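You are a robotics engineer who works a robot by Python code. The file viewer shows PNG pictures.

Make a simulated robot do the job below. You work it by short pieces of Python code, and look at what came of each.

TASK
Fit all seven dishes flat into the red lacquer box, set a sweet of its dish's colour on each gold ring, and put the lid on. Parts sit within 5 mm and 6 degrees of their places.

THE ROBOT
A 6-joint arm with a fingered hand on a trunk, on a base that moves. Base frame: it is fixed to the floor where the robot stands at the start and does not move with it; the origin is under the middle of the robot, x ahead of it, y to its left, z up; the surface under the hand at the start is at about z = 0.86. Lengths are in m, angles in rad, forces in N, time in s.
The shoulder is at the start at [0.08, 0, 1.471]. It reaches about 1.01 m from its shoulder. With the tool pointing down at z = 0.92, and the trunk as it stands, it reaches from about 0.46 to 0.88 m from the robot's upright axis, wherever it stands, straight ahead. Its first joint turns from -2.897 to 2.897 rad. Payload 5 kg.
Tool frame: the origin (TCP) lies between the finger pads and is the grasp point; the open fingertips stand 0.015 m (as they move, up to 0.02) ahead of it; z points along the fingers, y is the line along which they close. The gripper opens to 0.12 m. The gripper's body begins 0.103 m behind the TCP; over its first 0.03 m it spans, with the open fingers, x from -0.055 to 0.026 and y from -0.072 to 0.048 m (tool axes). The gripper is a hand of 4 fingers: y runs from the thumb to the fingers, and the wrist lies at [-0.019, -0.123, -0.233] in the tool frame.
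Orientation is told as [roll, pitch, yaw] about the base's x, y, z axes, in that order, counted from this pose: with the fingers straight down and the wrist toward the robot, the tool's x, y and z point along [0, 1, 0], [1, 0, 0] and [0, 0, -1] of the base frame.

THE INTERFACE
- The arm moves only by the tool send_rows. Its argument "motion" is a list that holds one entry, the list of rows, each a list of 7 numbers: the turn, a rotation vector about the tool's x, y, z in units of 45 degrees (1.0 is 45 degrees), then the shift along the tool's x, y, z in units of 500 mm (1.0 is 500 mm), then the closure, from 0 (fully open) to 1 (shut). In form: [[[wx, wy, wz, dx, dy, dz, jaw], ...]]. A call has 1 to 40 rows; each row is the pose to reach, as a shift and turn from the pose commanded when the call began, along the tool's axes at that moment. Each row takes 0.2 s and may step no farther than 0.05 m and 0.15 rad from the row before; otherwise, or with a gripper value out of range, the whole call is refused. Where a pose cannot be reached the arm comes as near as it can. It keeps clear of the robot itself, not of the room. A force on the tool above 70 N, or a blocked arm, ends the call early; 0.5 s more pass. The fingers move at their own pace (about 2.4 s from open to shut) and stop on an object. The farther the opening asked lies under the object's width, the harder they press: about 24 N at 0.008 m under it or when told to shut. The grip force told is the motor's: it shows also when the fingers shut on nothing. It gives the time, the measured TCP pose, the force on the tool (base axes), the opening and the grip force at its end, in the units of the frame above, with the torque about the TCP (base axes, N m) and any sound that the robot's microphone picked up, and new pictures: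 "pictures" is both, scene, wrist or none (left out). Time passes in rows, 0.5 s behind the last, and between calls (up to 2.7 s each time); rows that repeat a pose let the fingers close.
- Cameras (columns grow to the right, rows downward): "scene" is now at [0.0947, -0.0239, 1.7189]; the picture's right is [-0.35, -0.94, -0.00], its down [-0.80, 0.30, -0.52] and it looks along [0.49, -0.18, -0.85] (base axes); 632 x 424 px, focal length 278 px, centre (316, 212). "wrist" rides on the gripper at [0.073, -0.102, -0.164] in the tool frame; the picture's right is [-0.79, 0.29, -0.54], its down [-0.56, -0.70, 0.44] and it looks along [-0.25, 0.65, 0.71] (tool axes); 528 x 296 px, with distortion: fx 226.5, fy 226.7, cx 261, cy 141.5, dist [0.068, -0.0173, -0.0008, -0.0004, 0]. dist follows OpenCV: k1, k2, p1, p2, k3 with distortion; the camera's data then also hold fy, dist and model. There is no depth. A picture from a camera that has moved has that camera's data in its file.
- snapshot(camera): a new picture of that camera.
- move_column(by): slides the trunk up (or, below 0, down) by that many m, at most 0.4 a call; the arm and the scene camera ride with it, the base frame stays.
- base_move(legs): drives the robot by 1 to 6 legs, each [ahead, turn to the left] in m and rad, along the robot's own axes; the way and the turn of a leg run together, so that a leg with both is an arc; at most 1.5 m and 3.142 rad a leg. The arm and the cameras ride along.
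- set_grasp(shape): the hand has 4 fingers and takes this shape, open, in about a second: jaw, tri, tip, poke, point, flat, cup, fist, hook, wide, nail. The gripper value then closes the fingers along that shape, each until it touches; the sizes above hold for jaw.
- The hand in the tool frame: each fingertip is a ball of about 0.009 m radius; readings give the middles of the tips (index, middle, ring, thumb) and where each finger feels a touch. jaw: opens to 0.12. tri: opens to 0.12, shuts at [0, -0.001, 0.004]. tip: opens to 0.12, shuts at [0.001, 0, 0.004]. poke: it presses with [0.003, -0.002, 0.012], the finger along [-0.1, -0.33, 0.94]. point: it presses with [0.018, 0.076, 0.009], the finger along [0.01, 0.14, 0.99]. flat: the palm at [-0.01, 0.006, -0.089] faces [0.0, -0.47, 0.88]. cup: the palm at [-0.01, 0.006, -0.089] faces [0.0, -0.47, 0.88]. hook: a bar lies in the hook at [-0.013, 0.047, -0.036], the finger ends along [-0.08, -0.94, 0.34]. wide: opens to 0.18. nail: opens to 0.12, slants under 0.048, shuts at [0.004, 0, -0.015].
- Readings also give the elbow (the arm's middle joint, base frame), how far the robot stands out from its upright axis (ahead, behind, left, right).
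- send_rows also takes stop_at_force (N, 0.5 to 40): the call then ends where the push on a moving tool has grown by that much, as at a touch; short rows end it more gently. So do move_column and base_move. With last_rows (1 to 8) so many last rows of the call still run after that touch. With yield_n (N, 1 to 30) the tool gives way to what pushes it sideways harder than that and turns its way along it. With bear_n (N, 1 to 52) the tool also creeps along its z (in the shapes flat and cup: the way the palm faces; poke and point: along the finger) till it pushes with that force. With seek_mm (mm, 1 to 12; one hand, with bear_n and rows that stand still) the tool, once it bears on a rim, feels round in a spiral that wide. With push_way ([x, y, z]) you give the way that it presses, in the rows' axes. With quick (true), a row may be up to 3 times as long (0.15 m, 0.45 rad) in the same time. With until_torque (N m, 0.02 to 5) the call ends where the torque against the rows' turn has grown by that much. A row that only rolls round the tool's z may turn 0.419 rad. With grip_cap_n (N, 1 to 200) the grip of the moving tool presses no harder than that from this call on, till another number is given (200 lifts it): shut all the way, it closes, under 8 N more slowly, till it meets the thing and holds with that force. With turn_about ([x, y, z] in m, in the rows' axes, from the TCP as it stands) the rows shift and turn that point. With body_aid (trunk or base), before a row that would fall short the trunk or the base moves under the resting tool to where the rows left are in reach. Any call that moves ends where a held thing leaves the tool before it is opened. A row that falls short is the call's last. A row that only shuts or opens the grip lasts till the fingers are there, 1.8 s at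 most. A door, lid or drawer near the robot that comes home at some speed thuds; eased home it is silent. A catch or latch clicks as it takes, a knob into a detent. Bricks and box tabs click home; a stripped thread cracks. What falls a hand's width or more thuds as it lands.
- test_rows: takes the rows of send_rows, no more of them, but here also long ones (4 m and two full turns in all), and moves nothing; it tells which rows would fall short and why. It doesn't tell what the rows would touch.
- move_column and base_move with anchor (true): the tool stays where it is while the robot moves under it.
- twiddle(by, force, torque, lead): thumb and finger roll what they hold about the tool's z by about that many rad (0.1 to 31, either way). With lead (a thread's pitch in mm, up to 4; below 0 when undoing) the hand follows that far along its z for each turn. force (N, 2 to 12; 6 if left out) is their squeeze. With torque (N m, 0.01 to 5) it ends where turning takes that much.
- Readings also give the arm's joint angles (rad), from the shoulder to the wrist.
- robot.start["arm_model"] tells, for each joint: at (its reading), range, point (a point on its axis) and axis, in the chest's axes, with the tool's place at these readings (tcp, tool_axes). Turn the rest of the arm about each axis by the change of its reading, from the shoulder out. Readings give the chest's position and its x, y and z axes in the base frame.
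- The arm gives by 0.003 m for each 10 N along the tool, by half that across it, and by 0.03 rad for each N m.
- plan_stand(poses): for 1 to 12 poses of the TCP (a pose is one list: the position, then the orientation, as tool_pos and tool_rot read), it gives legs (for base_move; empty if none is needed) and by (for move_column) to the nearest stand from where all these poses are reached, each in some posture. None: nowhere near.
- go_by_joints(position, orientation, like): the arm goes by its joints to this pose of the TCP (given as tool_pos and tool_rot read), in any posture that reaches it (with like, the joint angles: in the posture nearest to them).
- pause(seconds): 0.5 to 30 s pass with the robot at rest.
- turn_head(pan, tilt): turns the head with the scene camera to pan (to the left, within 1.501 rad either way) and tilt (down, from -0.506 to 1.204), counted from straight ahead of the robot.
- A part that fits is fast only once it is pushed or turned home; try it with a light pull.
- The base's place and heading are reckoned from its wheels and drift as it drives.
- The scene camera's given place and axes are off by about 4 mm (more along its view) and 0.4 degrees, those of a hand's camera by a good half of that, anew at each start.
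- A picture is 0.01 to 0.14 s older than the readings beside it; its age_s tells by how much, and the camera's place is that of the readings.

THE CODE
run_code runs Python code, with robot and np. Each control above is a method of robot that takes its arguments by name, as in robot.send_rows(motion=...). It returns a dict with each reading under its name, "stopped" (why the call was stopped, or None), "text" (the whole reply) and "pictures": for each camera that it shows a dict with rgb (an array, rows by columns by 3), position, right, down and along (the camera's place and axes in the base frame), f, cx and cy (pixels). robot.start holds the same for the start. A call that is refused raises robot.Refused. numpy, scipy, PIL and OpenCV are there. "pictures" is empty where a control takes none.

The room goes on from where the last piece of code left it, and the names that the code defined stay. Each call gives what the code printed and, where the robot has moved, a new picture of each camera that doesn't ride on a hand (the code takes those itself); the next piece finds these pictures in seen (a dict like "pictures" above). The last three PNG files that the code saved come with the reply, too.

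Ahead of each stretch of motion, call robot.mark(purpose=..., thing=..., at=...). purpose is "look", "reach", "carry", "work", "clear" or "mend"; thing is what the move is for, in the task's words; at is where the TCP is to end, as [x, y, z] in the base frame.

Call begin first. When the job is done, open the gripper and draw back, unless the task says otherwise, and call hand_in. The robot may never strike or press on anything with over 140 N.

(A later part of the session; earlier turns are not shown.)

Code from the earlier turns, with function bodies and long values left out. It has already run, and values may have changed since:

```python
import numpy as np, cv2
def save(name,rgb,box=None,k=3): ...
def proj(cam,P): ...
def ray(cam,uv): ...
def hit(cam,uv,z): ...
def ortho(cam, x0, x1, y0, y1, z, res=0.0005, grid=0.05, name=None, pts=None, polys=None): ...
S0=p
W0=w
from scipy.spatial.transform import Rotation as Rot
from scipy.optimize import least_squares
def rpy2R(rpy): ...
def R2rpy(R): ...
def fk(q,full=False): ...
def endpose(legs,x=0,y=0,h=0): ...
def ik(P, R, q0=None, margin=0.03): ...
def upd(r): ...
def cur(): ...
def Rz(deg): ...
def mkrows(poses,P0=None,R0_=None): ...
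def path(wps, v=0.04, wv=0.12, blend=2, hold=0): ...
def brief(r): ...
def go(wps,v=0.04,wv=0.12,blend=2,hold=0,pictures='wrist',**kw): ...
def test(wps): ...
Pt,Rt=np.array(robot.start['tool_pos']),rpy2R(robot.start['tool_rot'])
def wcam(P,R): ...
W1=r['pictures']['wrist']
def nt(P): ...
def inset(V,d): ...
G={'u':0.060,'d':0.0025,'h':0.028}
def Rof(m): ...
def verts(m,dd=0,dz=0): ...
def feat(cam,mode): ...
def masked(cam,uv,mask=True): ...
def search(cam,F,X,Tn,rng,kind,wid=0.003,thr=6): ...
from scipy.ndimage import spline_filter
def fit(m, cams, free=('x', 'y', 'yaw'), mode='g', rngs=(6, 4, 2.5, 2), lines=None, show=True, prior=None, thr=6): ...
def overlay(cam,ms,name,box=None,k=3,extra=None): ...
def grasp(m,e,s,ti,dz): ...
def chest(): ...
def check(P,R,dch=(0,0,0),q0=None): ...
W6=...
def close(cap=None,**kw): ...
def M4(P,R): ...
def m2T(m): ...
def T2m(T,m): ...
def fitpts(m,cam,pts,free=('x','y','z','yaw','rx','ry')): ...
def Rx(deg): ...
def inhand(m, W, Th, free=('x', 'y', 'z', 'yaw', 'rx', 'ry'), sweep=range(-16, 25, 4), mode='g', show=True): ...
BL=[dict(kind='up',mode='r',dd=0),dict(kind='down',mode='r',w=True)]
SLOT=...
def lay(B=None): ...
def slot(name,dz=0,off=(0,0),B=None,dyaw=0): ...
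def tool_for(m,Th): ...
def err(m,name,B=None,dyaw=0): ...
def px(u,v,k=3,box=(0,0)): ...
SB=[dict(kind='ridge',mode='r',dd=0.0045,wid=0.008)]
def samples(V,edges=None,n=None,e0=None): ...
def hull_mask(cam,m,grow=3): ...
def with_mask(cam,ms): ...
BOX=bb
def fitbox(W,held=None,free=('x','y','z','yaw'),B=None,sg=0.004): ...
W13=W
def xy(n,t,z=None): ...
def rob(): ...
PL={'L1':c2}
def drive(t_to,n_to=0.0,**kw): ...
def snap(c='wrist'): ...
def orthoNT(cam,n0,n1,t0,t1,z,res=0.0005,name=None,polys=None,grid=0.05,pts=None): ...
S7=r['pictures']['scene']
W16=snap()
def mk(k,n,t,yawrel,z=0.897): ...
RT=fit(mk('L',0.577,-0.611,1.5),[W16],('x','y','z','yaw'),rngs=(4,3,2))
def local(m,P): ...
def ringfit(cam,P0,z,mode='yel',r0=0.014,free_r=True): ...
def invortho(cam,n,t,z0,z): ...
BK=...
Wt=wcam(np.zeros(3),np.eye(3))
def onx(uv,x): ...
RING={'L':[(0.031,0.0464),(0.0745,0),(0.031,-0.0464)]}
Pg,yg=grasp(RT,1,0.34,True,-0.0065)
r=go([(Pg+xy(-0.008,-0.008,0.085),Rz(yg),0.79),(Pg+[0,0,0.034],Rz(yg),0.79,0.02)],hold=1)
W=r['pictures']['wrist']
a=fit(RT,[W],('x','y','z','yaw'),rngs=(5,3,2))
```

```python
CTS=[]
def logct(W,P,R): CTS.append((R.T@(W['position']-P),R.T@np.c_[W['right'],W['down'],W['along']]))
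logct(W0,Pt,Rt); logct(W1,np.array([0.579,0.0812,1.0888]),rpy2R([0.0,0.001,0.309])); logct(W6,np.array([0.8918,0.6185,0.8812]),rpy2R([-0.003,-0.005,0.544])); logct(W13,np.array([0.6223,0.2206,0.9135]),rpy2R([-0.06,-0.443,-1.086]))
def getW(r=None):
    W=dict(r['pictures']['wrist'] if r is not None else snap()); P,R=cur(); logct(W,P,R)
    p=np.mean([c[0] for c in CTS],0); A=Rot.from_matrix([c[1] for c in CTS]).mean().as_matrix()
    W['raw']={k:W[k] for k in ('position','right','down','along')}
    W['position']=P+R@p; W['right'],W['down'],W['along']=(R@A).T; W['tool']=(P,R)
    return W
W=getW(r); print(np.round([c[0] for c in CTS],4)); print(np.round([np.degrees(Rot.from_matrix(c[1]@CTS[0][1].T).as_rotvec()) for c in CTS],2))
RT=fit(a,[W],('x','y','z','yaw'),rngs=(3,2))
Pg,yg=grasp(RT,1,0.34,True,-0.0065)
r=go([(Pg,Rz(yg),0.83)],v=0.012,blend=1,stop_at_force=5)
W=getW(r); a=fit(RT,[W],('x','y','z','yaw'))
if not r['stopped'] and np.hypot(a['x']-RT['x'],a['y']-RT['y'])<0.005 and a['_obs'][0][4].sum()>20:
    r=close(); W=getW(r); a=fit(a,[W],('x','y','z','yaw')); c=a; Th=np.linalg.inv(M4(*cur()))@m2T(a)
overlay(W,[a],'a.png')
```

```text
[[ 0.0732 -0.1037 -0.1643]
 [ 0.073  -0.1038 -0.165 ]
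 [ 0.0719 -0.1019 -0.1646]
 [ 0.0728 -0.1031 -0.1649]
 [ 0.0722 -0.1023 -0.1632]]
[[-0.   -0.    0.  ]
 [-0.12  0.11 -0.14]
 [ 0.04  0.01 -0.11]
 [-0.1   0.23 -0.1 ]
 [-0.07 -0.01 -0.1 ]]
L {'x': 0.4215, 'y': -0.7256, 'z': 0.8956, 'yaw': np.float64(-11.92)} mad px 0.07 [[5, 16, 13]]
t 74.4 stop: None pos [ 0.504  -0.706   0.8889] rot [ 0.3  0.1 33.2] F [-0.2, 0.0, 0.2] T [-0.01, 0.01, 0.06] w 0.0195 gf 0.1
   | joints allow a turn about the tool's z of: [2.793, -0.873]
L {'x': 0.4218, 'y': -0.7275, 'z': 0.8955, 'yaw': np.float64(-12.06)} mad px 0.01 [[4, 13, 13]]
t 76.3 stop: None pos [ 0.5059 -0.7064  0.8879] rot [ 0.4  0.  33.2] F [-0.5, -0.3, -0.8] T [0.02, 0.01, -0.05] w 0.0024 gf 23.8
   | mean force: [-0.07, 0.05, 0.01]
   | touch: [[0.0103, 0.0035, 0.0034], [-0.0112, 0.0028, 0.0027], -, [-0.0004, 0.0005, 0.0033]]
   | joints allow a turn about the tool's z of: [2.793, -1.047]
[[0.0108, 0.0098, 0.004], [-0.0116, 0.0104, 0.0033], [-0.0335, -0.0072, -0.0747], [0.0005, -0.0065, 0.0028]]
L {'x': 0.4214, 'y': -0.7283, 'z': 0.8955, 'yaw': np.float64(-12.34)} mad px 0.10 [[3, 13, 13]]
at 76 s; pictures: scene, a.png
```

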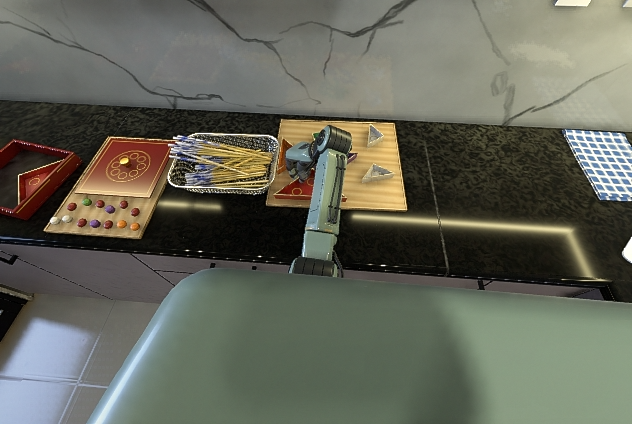

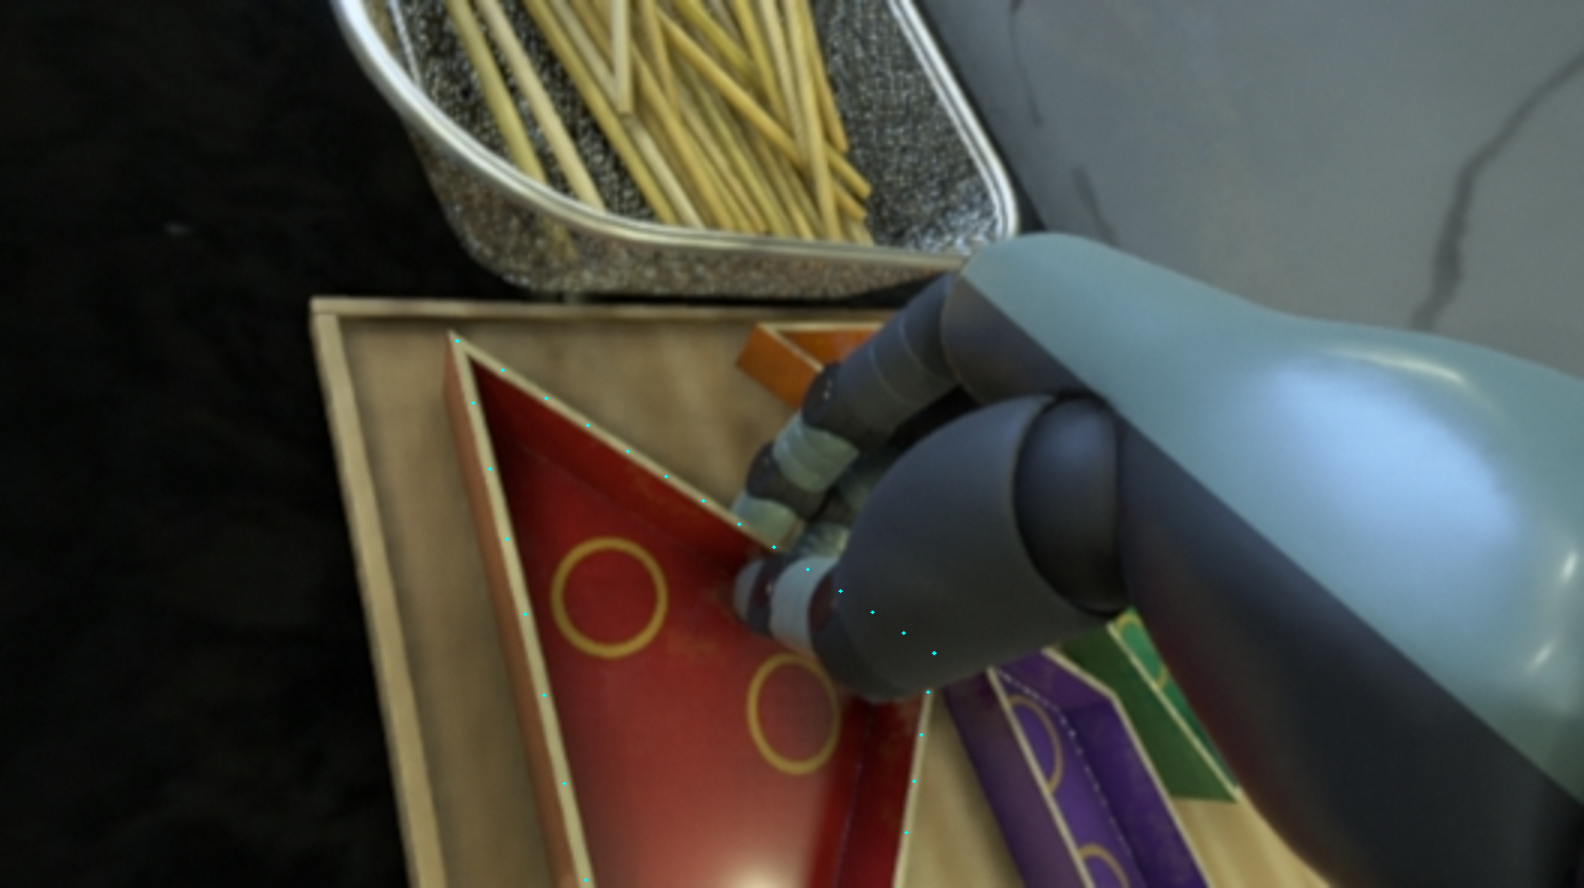

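```python
P,R=cur()
robot.mark(purpose='carry',thing='second red dish',at=list(map(float,P+xy(-0.012,-0.035,0.05))))
r=go([(P+xy(-0.006,-0.022,0.008),R@Rx(14),1.0,0.012),(P+xy(-0.010,-0.032,0.024),R@Rx(27),1.0,0.012),(P+xy(-0.012,-0.035,0.05),R@Rx(31),1.0,0.015)],wv=0.08,hold=2,stop_at_force=10)
W=getW(r); print(r['fingertips'])
c,Th=inhand(c,W,Th,sweep=range(-48,-15,3)); overlay(W,[c],'a.png')
```

```text
t 79.8 stop: None pos [ 0.4853 -0.7366  0.9376] rot [ 0.1 30.8 33.5] F [0.6, 0.4, -2.3] T [0.07, -0.07, 0.0] w 0.0025 gf 24.2
   | mean force: [-0.2, 0.21, -1.83]
   | touch: [[0.0109, 0.0026, 0.0057], [-0.0112, 0.0032, 0.005], -, [-0.0004, -0.0018, 0.0005]]
   | joints allow a turn about the tool's z of: [2.094, -0.524]
[[0.0108, 0.009, 0.0034], [-0.0111, 0.0089, 0.0026], [-0.0328, -0.0061, -0.0785], [0.0004, -0.0083, 0.0027]]
L {'x': 0.3997, 'y': -0.7562, 'z': 0.9177, 'yaw': np.float64(-9.95), 'rx': np.float64(-1.5), 'ry': np.float64(-5.62)} mad px 0.03 [[3, 15, 16]]
 rim z [0.921  0.9292 0.915 ] tilt about tool x -33.9
at 80 s; pictures: scene, a.png
```

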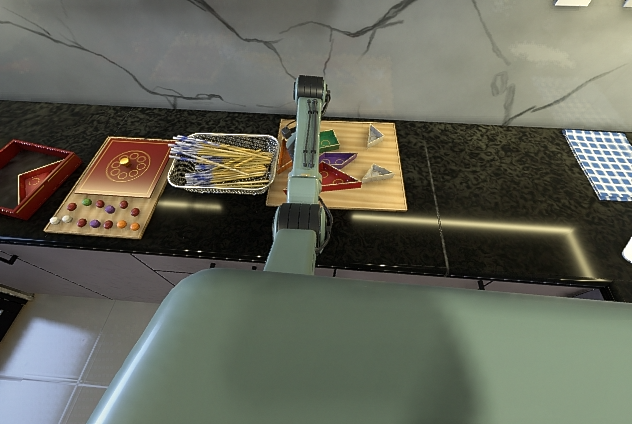

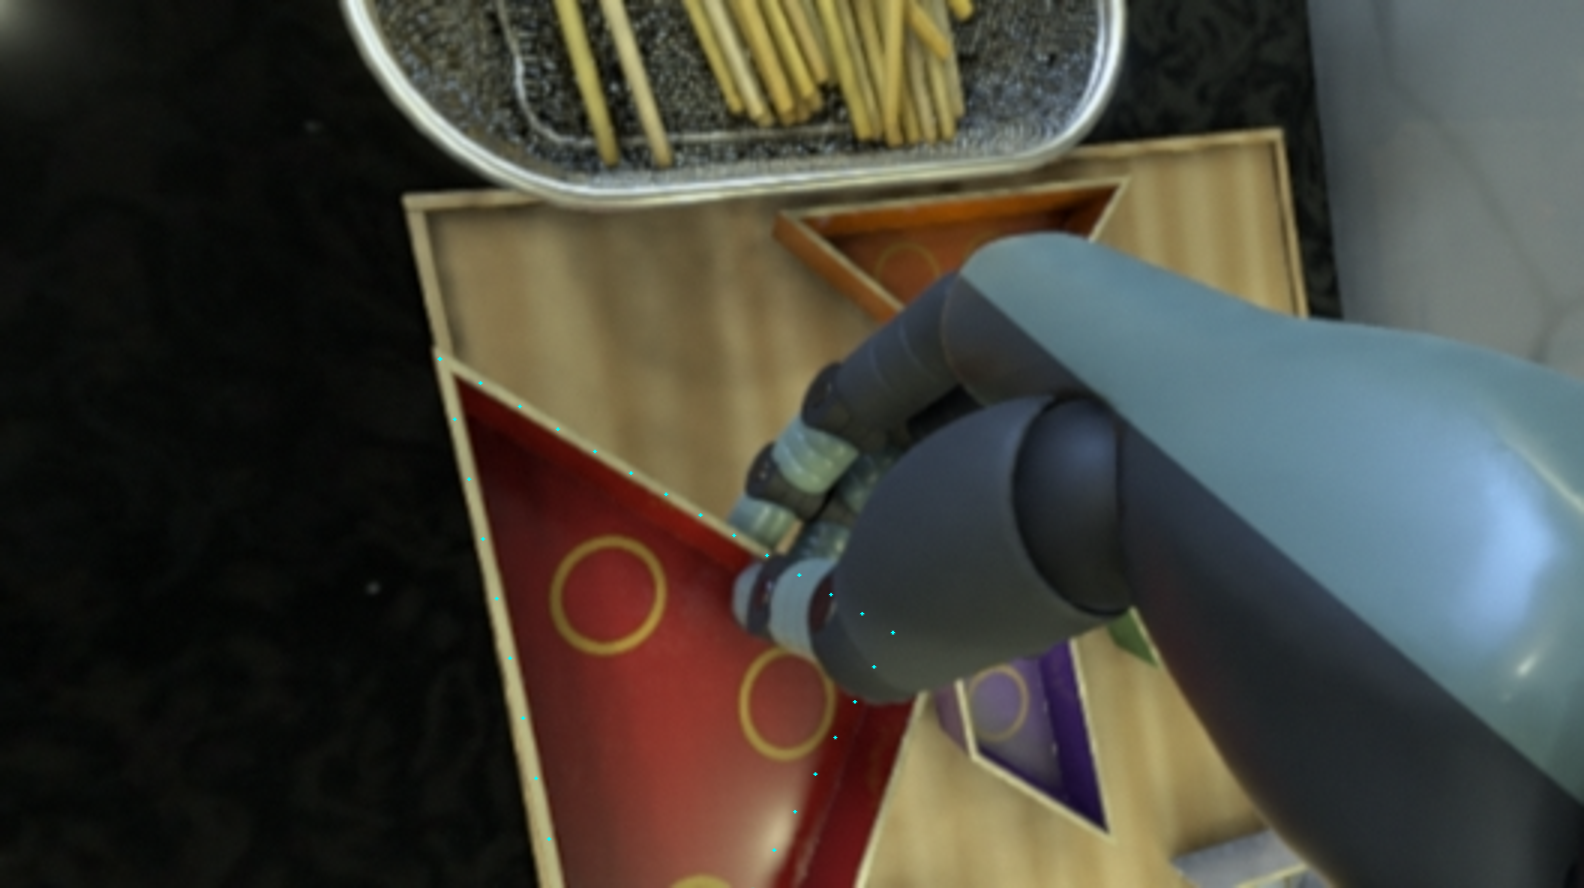

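```python
G['hf']=0.020
def curve(m,L):
    if 'ring' in L:
        th=np.linspace(0,2*np.pi,24,endpoint=False); Xs=[];Ts=[];ei=[]
        for i,(a,b) in enumerate(RING[m['k']]):
            Xs.append(np.c_[a+0.0143*np.cos(th),b+0.0143*np.sin(th),0*th-m.get('hf',G['hf'])]); Ts.append(np.c_[-np.sin(th),np.cos(th),0*th]); ei+=[i]*24
        R=Rof(m); return np.vstack(Xs)@R.T+[m['x'],m['y'],m['z']],np.vstack(Ts)@R.T,np.array(ei)
    return samples(verts(m,L.get('dd',0)+(m.get('w',0) if L.get('w') else 0),L.get('dz',0)-(m.get('h',G['h']) if L.get('bot') else 0)),L.get('edges'))
def fit(m,cams,free=('x','y','yaw'),mode='g',rngs=(6,4,2.5,2),lines=None,show=True,prior=None,thr=6,rings=False):
    m=dict(m)
    for k in free: m.setdefault(k,G.get(k,0.0))
    lines=lines or [dict(kind='ridge',mode=mode)]+([dict(kind='ridge',mode=rings if isinstance(rings,str) else 'g',ring=1,wid=0.002)] if rings else [])
    Fs={}; m0=dict(m)
    for rng in rngs:
        obs=[]
        for ci,c in enumerate(cams):
            for L in lines:
                key=(ci,L['mode'])
                if key not in Fs: Fs[key]=spline_filter(feat(c,L['mode']),3)
                X,Tn,ei=curve(m,L)
                q,nrm,ok,ppm=search(c,Fs[key],X,Tn,rng,L['kind'],L.get('wid',0.003),thr)
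                obs.append((c,L,q,nrm,ok,ei))
        def f(x):
            mm=dict(m); mm.update(zip(free,x)); res=[]
            for c,L,q,nrm,ok,ei in obs:
                res.append((((proj(c,curve(mm,L)[0])-q)*nrm).sum(1))[ok])
            return np.r_[np.concatenate(res),[(mm[k]-m0[k])/sg*0.3 for k,sg in (prior or {}).items()]]
        s=least_squares(f,[m[k] for k in free],loss='cauchy',f_scale=max(0.3,rng/6),x_scale=[0.01 if k in('yaw','rx','ry') else 0.001 for k in free])
        m.update(zip(free,map(float,s.x)))
    m['_obs']=obs; m['_n']=int((np.abs(s.fun)<0.5).sum())
    if show:
        cnt=[[int((ok&(ei==e)).sum()) for e in np.unique(ei)] for c,L,q,nrm,ok,ei in obs]
        print(m['k'],{k:(round(float(np.degrees(m[k])),2) if k in('yaw','rx','ry') else round(m[k],4)) for k in free},'mad %.2f'%np.median(np.abs(s.fun)),'good',m['_n'],cnt)
    return m
F6=('x','y','z','yaw','rx','ry')
def inhand(m,W,Th,sweep=(0,),yaws=(0,),mode='g',rings=True,thr=8):
    best=None; T=M4(*W['tool'])
    for s in sweep:
        for yw in yaws:
            Tm=T@M4([0,0,0],Rx(s))@Th; Rw=Rot.from_euler('z',np.radians(yw)).as_matrix()
            Tm=M4(T[:3,3],Rw)@M4(-T[:3,3],np.eye(3))@Tm
            mm=fit(T2m(Tm,m),[W],F6,mode=mode,rngs=(7,4,2),show=False,prior=dict(x=.006,y=.006,z=.006,rx=.1,ry=.1,yaw=.1),thr=thr,rings=rings)
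            if best is None or mm['_n']>best['_n']: best=mm
    mm=fit(best,[W],F6,mode=mode,rngs=(2,1.5),prior=dict(x=.003,y=.003,z=.003,rx=.1,ry=.1,yaw=.1),thr=thr,rings=rings)
    Th=np.linalg.inv(T)@m2T(mm)
    print(' rim z',np.round(verts(mm)[:,2],4),'swing %.1f'%np.degrees(np.arctan2(Th[1,2],-Th[2,2])))
    return mm,Th
fit(RT,[W16],('x','y','z','yaw','hf'),rings=True)
Th0=np.linalg.inv(M4(P,R))@m2T(a)
c,Th=inhand(a,W,Th0,sweep=(-35,-28,-21,-14,-7)); overlay(W,[c],'a.png')
```

```text
L {'x': 0.4201, 'y': -0.7257, 'z': 0.8949, 'yaw': -11.93, 'hf': 0.0202} mad 0.10 good 144 [[24, 24, 24], [24, 24, 24]]
L {'x': 0.4042, 'y': -0.7602, 'z': 0.9644, 'yaw': -10.68, 'rx': -8.46, 'ry': 8.4} mad 0.09 good 60 [[4, 13, 13], [24, 0, 0]]
 rim z [0.9806 0.9473 0.9474] swing -18.9
at 80 s; pictures: a.png
```

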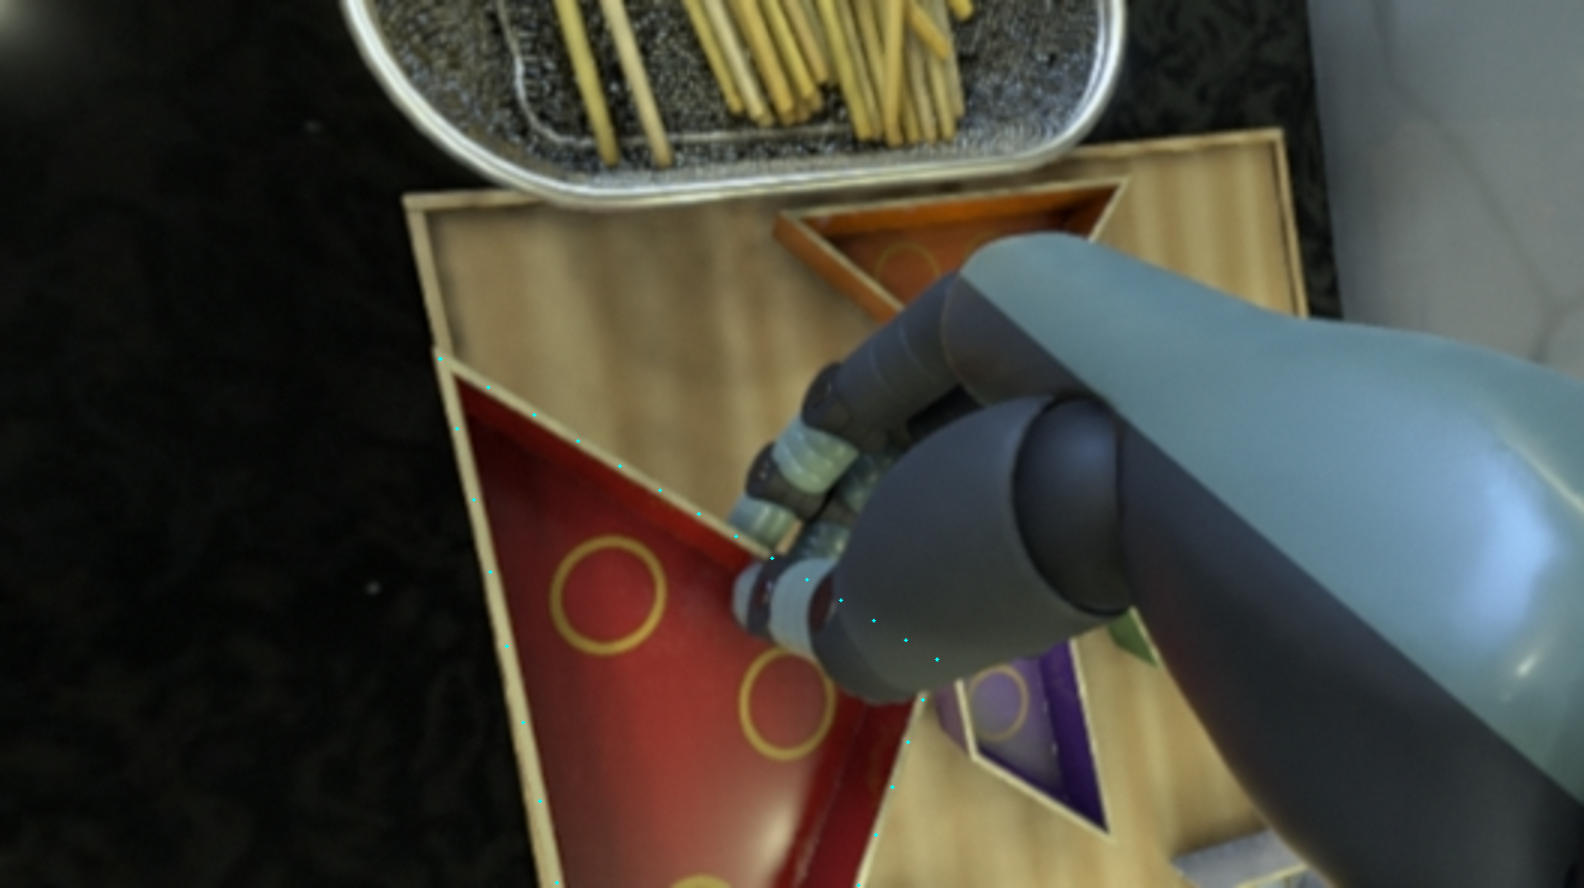

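```python
Pf,Rf=tool_for(slot('L2',0),Th); print(nt(Pf),Pf,np.degrees(R2rpy(Rf)))
for tt in (0.0,0.1,0.2):
    d=xy(0,tt-rob()[1],0); q=check(Pf,Rf@Rx(2),d); check(Pf+[0,0,0.145],Rf@Rx(2),d,q)
```

```text
[0.56373621 0.43507387] [0.64921644 0.29258469 0.88683196] [ 0.34820262 18.92833041 19.6127412 ]
ik err 0.0000 q [ 1.03  0.73  0.    1.14  0.02 -1.59 -0.04] elbow n,t,z [0.259 0.231 1.084] wrist n,t [0.549 0.4  ]
ik err 0.0000 q [ 1.03  0.88  0.    1.31  0.02 -1.9  -0.04] elbow n,t,z [0.29  0.249 1.129] wrist n,t [0.549 0.4  ]
ik err 0.0000 q [ 1.17  0.61  0.    1.36  0.06 -1.7  -0.17] elbow n,t,z [0.245 0.278 1.05 ] wrist n,t [0.549 0.4  ]
ik err 0.0110 q [ 1.18  0.76  0.    1.53  0.07 -1.98 -0.16] elbow n,t,z [0.285 0.293 1.093] wrist n,t [0.547 0.398]
ik err 0.0000 q [ 1.34  0.54  0.    1.5   0.1  -1.77 -0.32] elbow n,t,z [0.235 0.331 1.031] wrist n,t [0.549 0.4  ]
ik err 0.0298 q [ 1.35  0.66  0.    1.68  0.13 -1.98 -0.28] elbow n,t,z [0.273 0.337 1.063] wrist n,t [0.537 0.393]
at 80 s; pictures: none, as the robot has not moved
```

```python
P,R=cur()
Rc=Rf@Rx(2)
wps=[(xy(0.65,-0.60,1.02),Rz(33)@Rx(21),1.0,0.025),(xy(0.64,-0.50,1.04),Rz(29)@Rx(21),1.0),(xy(0.568,-0.28,1.035),Rc,1.0)]
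t=robot.test_rows(motion=[mkrows(path(wps,v=0.035,wv=0.08))]); print(t['text'])
if t['text'].startswith('every'):
    robot.mark(purpose='carry',thing='second red dish into the box',at=list(map(float,Pf)))
    r=go(wps,v=0.035,wv=0.08,stop_at_force=None) if False else go(wps,v=0.035,wv=0.08)
    W=getW(r); c,Th=inhand(c,W,Th,sweep=(-6,0)); overlay(W,[c],'a.png')
```

```text
every row is in reach
fingertips at the last pose, as now bent (base frame): [[0.491, -0.391, 1.028], [0.499, -0.412, 1.029], [0.521, -0.428, 1.11], [0.48, -0.407, 1.035]]
t 83.2 stop: None pos [ 0.4891 -0.4026  1.0351] rot [ 0.4 20.7 19.6] F [-0.8, 0.0, -2.2] T [0.05, -0.13, 0.0] w 0.0024 gf 23.9
   | touch: [[0.0106, 0.003, 0.0049], [-0.0116, 0.0036, 0.0049], -, [0.0005, -0.0009, 0.0016]]
   | joints allow a turn about the tool's z of: [0.873, -1.222]
L {'x': 0.4009, 'y': -0.408, 'z': 1.0456, 'yaw': -23.9, 'rx': 0.57, 'ry': 0.29} mad 0.08 good 60 [[4, 13, 13], [24, 0, 0]]
 rim z [1.0444 1.045  1.0467] swing -20.9
at 83 s; pictures: scene, a.png
```

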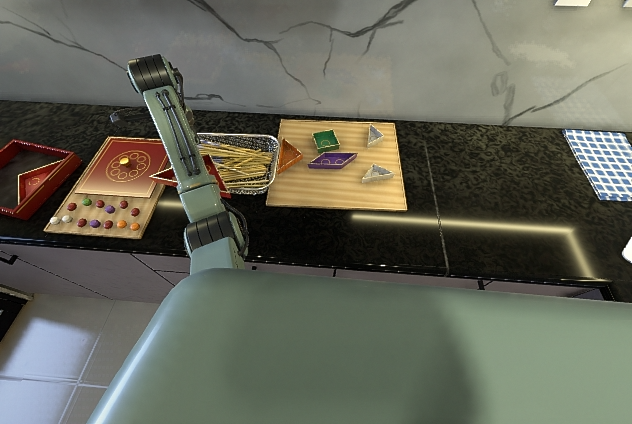

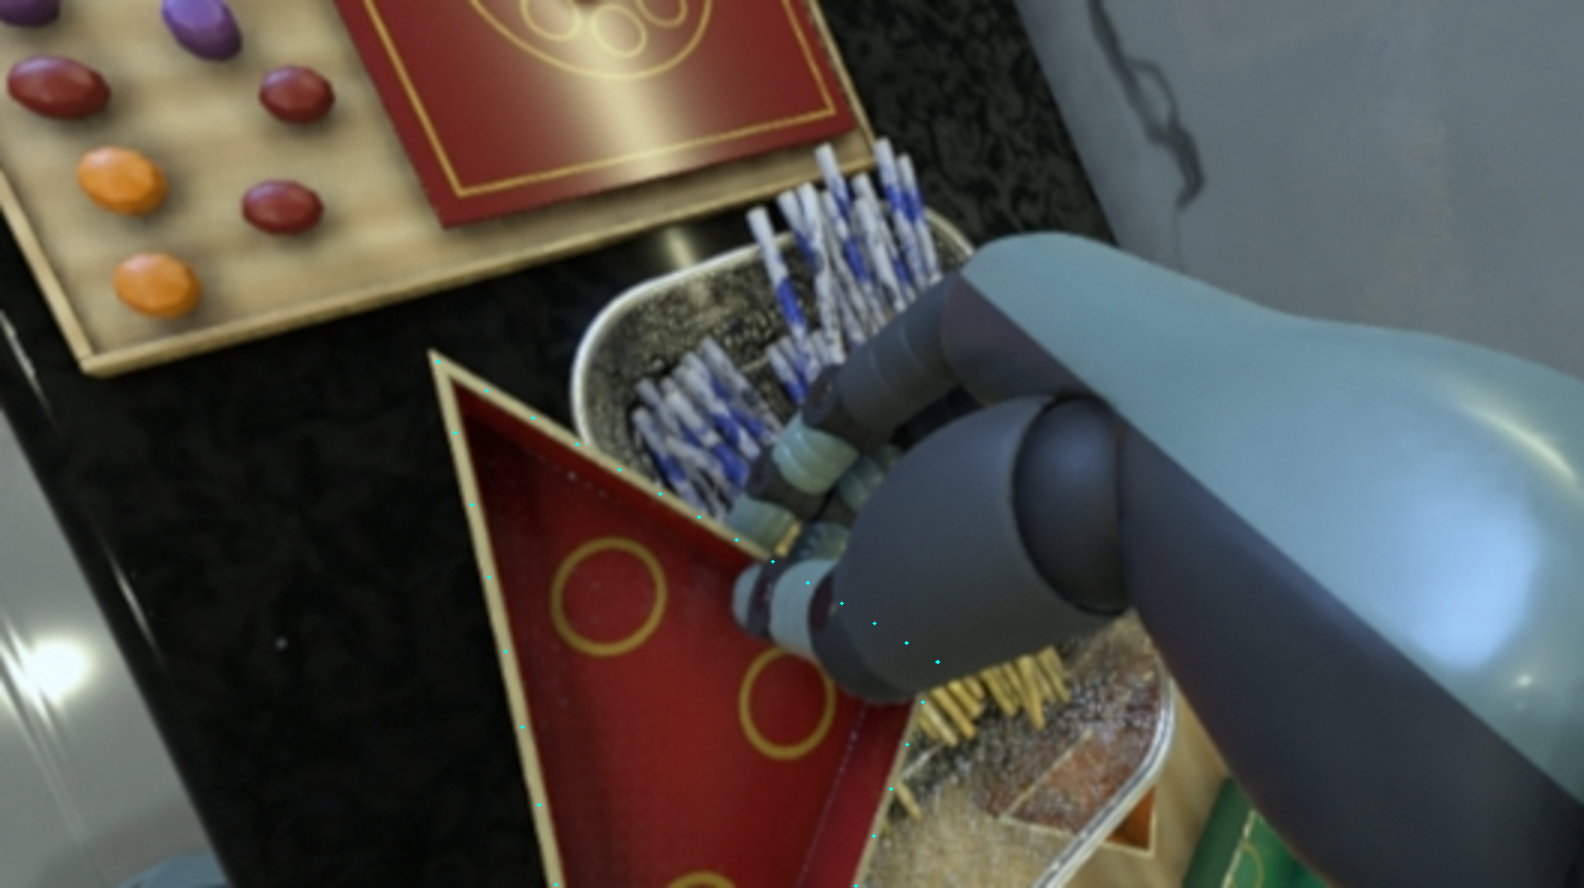

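```python
S8=seen['scene']; Wsw=W
r=drive(0.0); S=r['pictures']['scene']; W=getW()
c,Th=inhand(c,W,Th,sweep=(0,))
bs=fit(dict(BOX,x=BOX['x']+0.006,y=BOX['y']-0.005),[with_mask(S,[c])],('x','y','yaw'),lines=SB,rngs=(5,3,2,1.5))
overlay(W,[c,verts(BOX,BOX['w']),PL['L1']],'a.png'); overlay(S,[verts(bs,0.0045)],'b.png',(130,120,290,260),6)
```

```text
t 87.5 stop: None pos [0.6506 0.2893 1.0343] rot [ 0.3 21.  20.9] F [0.1, -0.4, -2.5] T [0.07, -0.1, 0.02] w 0.0025 gf 23.7
   | touch: [[0.0113, 0.0013, 0.0059], [-0.0104, 0.0032, 0.0055], -, [0.0, -0.0009, 0.0004]]
robot n,t,h [ 0.0028 -0.0027  1.348 ]
L {'x': 0.5629, 'y': 0.2809, 'z': 1.0459, 'yaw': -22.06, 'rx': 0.52, 'ry': 1.24} mad 0.09 good 60 [[4, 13, 13], [24, 0, 0]]
 rim z [1.0448 1.0434 1.0469] swing -20.4
B {'x': 0.6712, 'y': 0.2404, 'yaw': -22.98} mad 0.10 good 146 [[57, 54, 16, 31]]
at 87 s; pictures: scene, a.png, b.png
```

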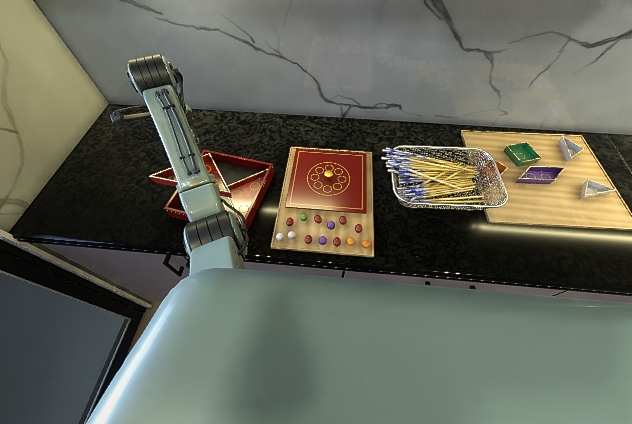

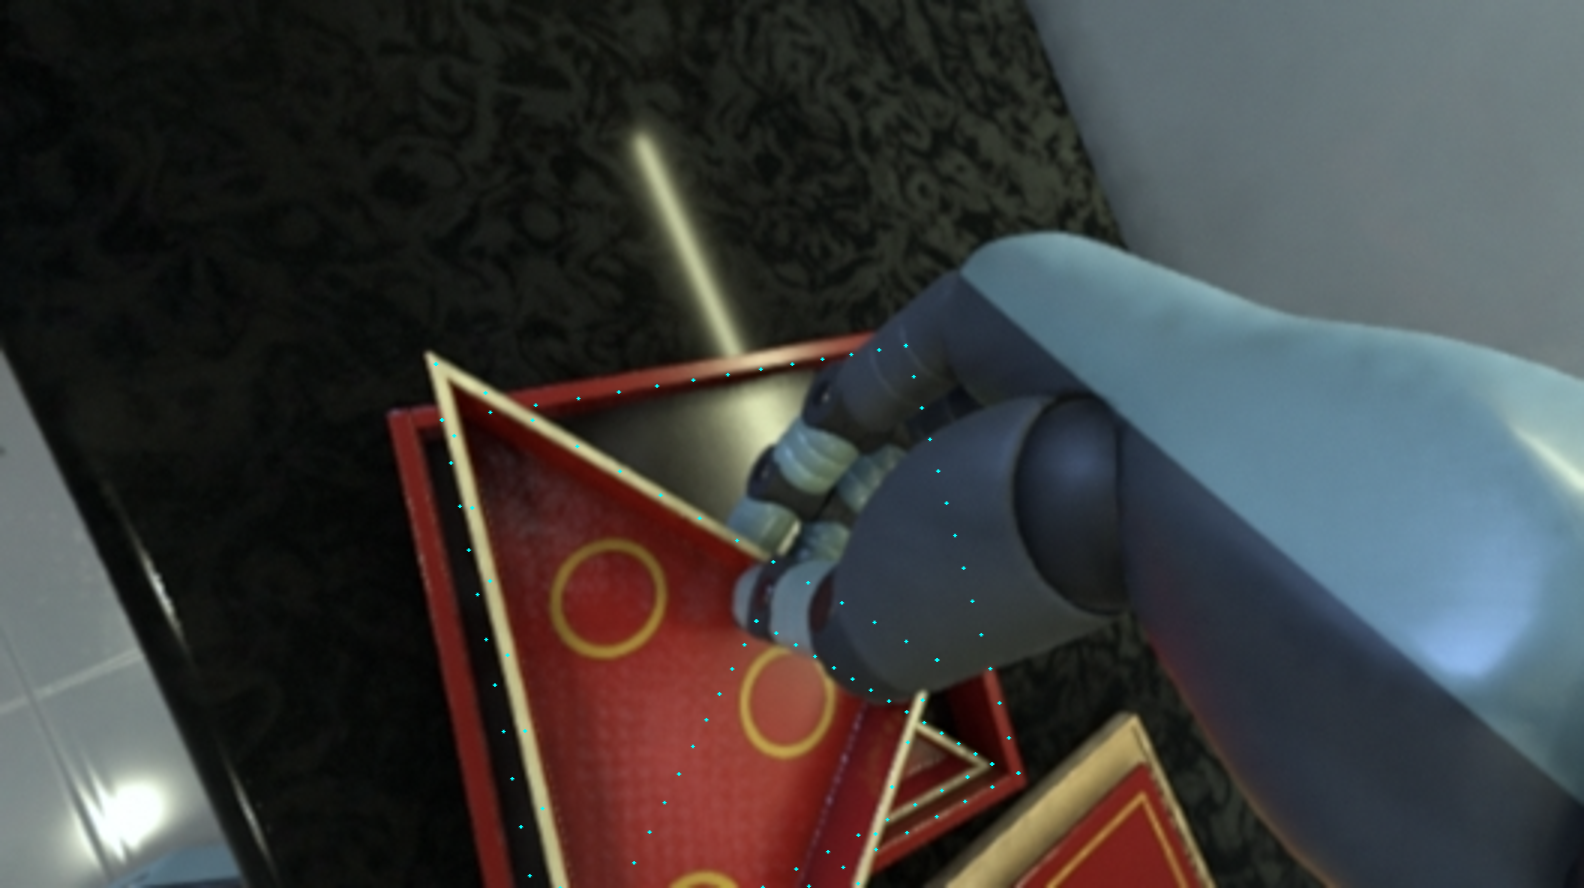

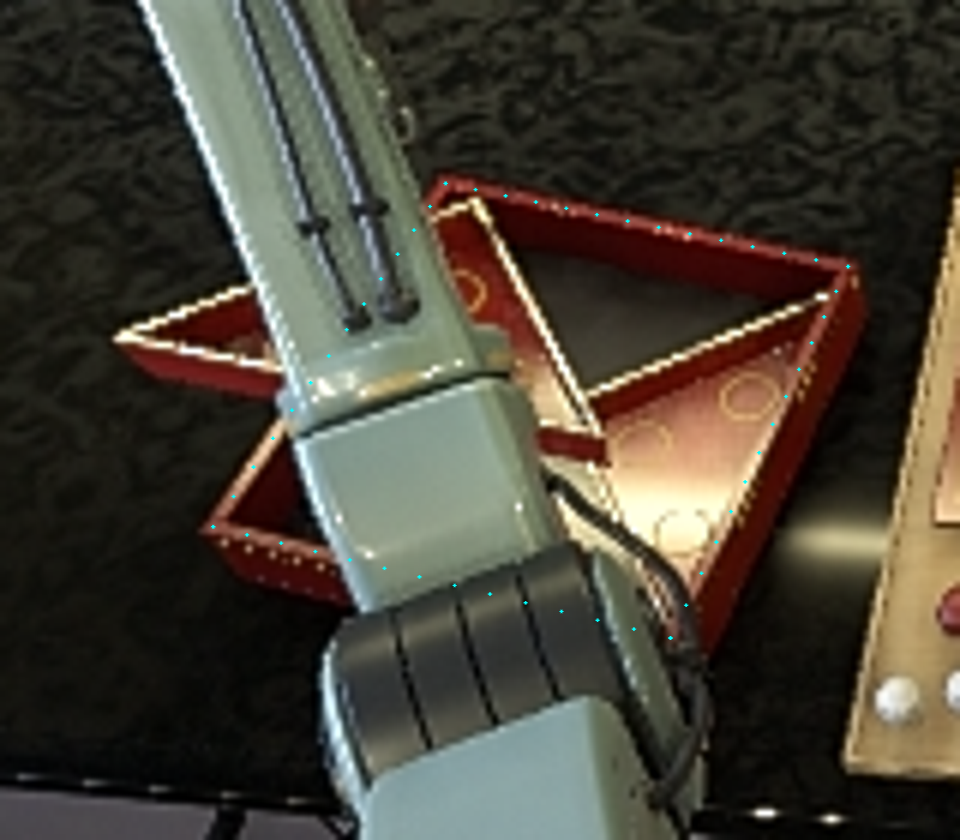

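```python
REL={'L1':np.linalg.inv(m2T(BOX))@m2T(slot('L1'))}
def placed(name,B=None): return T2m(m2T(B or BOX)@REL[name],dict(k=SLOT[name][0]))
b0=dict(BOX,x=bs['x']-0.006,y=bs['y']+0.003,yaw=bs['yaw'])
BOX=fitbox(W,[c],B=b0,sg=0.01); BOX=fitbox(W,[c],sg=0.01)
P1,R1=tool_for(slot('L2',0.046),Th); print(P1,np.degrees(R2rpy(R1)))
r=go([(P1+[0,0,0.03],R1,1.0,0.03),(P1,R1,1.0,0.015)],hold=1)
W=getW(r); c,Th=inhand(c,W,Th); bb=fitbox(W,[c]); err(c,'L2',bb)
overlay(W,[c,verts(bb,bb['w']),placed('L1',bb)],'a.png')
```

```text
B {'x': 0.6641, 'y': 0.2415, 'z': 0.9073, 'yaw': -23.13} mad 0.19 good 181 [[22, 8, 39, 43], [18, 5, 33, 45]]
B {'x': 0.6641, 'y': 0.2415, 'z': 0.9073, 'yaw': -23.13} mad 0.20 good 182 [[22, 8, 39, 43], [18, 5, 33, 45]]
[0.64176183 0.29521195 0.9315105 ] [-1.0244894  20.41496726 19.33166511]
t 89.2 stop: None pos [0.6415 0.2954 0.9315] rot [-1.1 20.5 19.2] F [0.4, 0.6, -2.2] T [0.04, -0.1, -0.03] w 0.0025 gf 23.2
   | touch: [[0.0115, 0.0018, 0.0056], [-0.0103, 0.0031, 0.0057], -, [-0.0004, -0.001, 0.0]]
   | joints allow a turn about the tool's z of: [1.396, -1.047]
L {'x': 0.5535, 'y': 0.2887, 'z': 0.9417, 'yaw': -23.09, 'rx': 0.36, 'ry': 0.08} mad 0.05 good 60 [[4, 13, 13], [24, 0, 0]]
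 rim z [0.941  0.9416 0.9424] swing -20.7
B {'x': 0.6675, 'y': 0.2509, 'z': 0.8687, 'yaw': -23.3} mad 0.11 good 147 [[17, 0, 52, 40], [1, 11, 42, 0]]
  L2 corner errors mm (layout X,Y,z) [[-10.4, -0.8, 83.8], [-9.9, -0.4, 84.4], [-10.4, 0.1, 85.2]] yaw 0.2
at 89 s; pictures: scene, a.png
```

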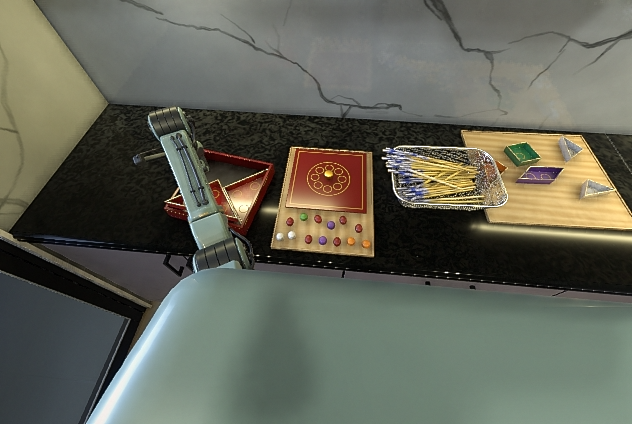

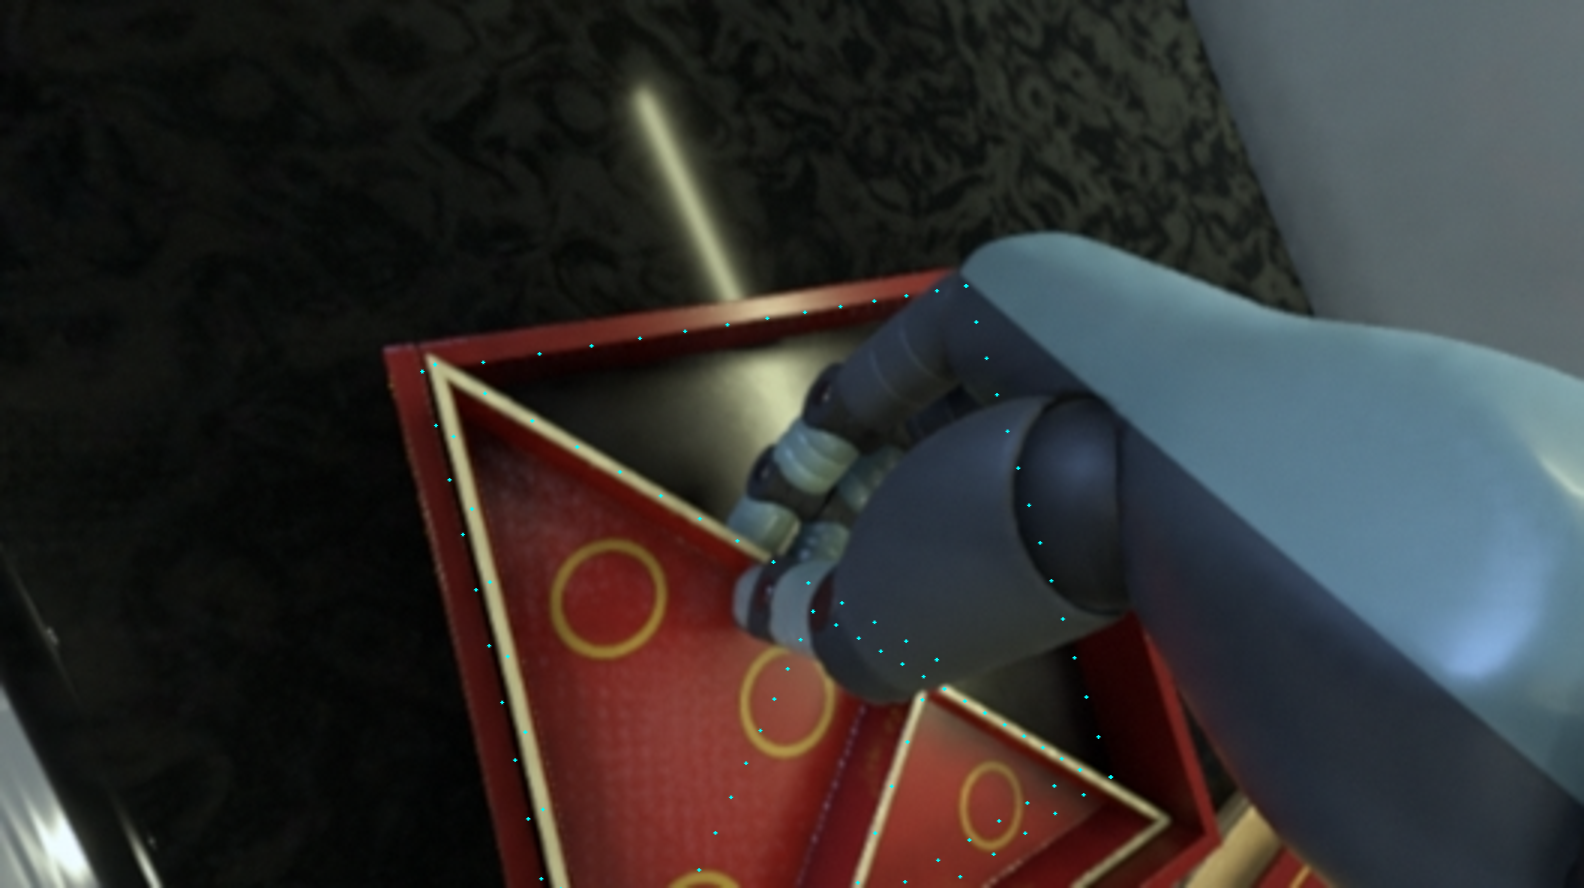

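```python
def fit(m,cams,free=('x','y','yaw'),mode='g',rngs=(6,4,2.5,2),lines=None,show=True,prior=None,thr=6,rings=False):
    m=dict(m)
    for k in free: m.setdefault(k,G.get(k,0.0))
    lines=lines or [dict(kind='ridge',mode=mode)]+([dict(kind='ridge',mode=rings if isinstance(rings,str) else 'g',ring=1,wid=0.002)] if rings else [])
    Fs={}; m0=dict(m); prior={k:v for k,v in (prior or {}).items() if k in free}
    for rng in rngs:
        obs=[]
        for ci,c in enumerate(cams):
            for L in lines:
                key=(ci,L['mode'])
                if key not in Fs: Fs[key]=spline_filter(feat(c,L['mode']),3)
                X,Tn,ei=(L['fn'](m) if 'fn' in L else curve(m,L))
                q,nrm,ok,ppm=search(c,Fs[key],X,Tn,rng,L['kind'],L.get('wid',0.003),L.get('thr',thr))
                obs.append((c,L,q,nrm,ok,ei))
        cs=max(0.4,rng/3)
        def raw(mm): return np.concatenate([(((proj(c,(L['fn'](mm) if 'fn' in L else curve(mm,L))[0])-q)*nrm).sum(1))[ok] for c,L,q,nrm,ok,ei in obs])
        def f(x):
            mm=dict(m); mm.update(zip(free,x)); e=raw(mm)
            e=np.sign(e)*cs*np.sqrt(np.log1p((e/cs)**2))
            return np.r_[e,[(mm[k]-m0[k])/sg for k,sg in prior.items()],1e-3*(np.array(x)-[m[k] for k in free])/0.001]
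        s=least_squares(f,[m[k] for k in free],x_scale=[0.01 if k in('yaw','rx','ry') else 0.001 for k in free])
        m.update(zip(free,map(float,s.x)))
    e=raw(m); m['_obs']=obs; m['_n']=int((np.abs(e)<0.5).sum())
    if show:
        cnt=[[int((ok&(ei==k)).sum()) for k in np.unique(ei)] for c,L,q,nrm,ok,ei in obs]
        print(m['k'],{k:(round(float(np.degrees(m[k])),2) if k in('yaw','rx','ry') else round(m[k],4)) for k in free},'mad %.2f'%(np.median(np.abs(e)) if len(e) else -1),'good',m['_n'],cnt)
    return m
def fitbox(W,held=None,free=('x','y','z','yaw'),B=None,sg=0.004,rngs=(5,3,2),dishes=()):
    Wm=with_mask(W,held or [])
    ls=BL+[dict(kind='ridge',mode='g',thr=15,fn=(lambda m,nm=nm:samples(verts(placed(nm,m))))) for nm in dishes]
    return fit(B or BOX,[Wm],free,lines=ls,rngs=rngs,prior=dict(x=sg,y=sg,z=.001,yaw=.004))
bb=fitbox(W,[c],dishes=['L1']); err(c,'L2',bb)
l1=fit(placed('L1',bb),[with_mask(W,[c])],('x','y','yaw'),rings=True,rngs=(3,2)); err(l1,'L1',bb)
overlay(W,[c,verts(bb,bb['w']),bb,l1],'a.png',(110,70,430,296),5)
```

```text
B {'x': 0.6646, 'y': 0.241, 'z': 0.9075, 'yaw': -23.22} mad 0.36 good 78 [[0, 0, 43, 34], [0, 0, 35, 0], [12, 0, 3]]
  L2 corner errors mm (layout X,Y,z) [[0.0, 0.6, 45.0], [0.3, 0.9, 45.6], [0.0, 1.2, 46.4]] yaw 0.1
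L {'x': 0.6169, 'y': 0.1324, 'yaw': 66.51} mad 0.14 good 36 [[12, 0, 3], [0, 0, 24]]
  L1 corner errors mm (layout X,Y,z) [[0.9, 0.9, 0.0], [1.4, 0.4, 0.0], [1.9, 0.9, 0.0]] yaw -0.3
at 89 s; pictures: a.png
```

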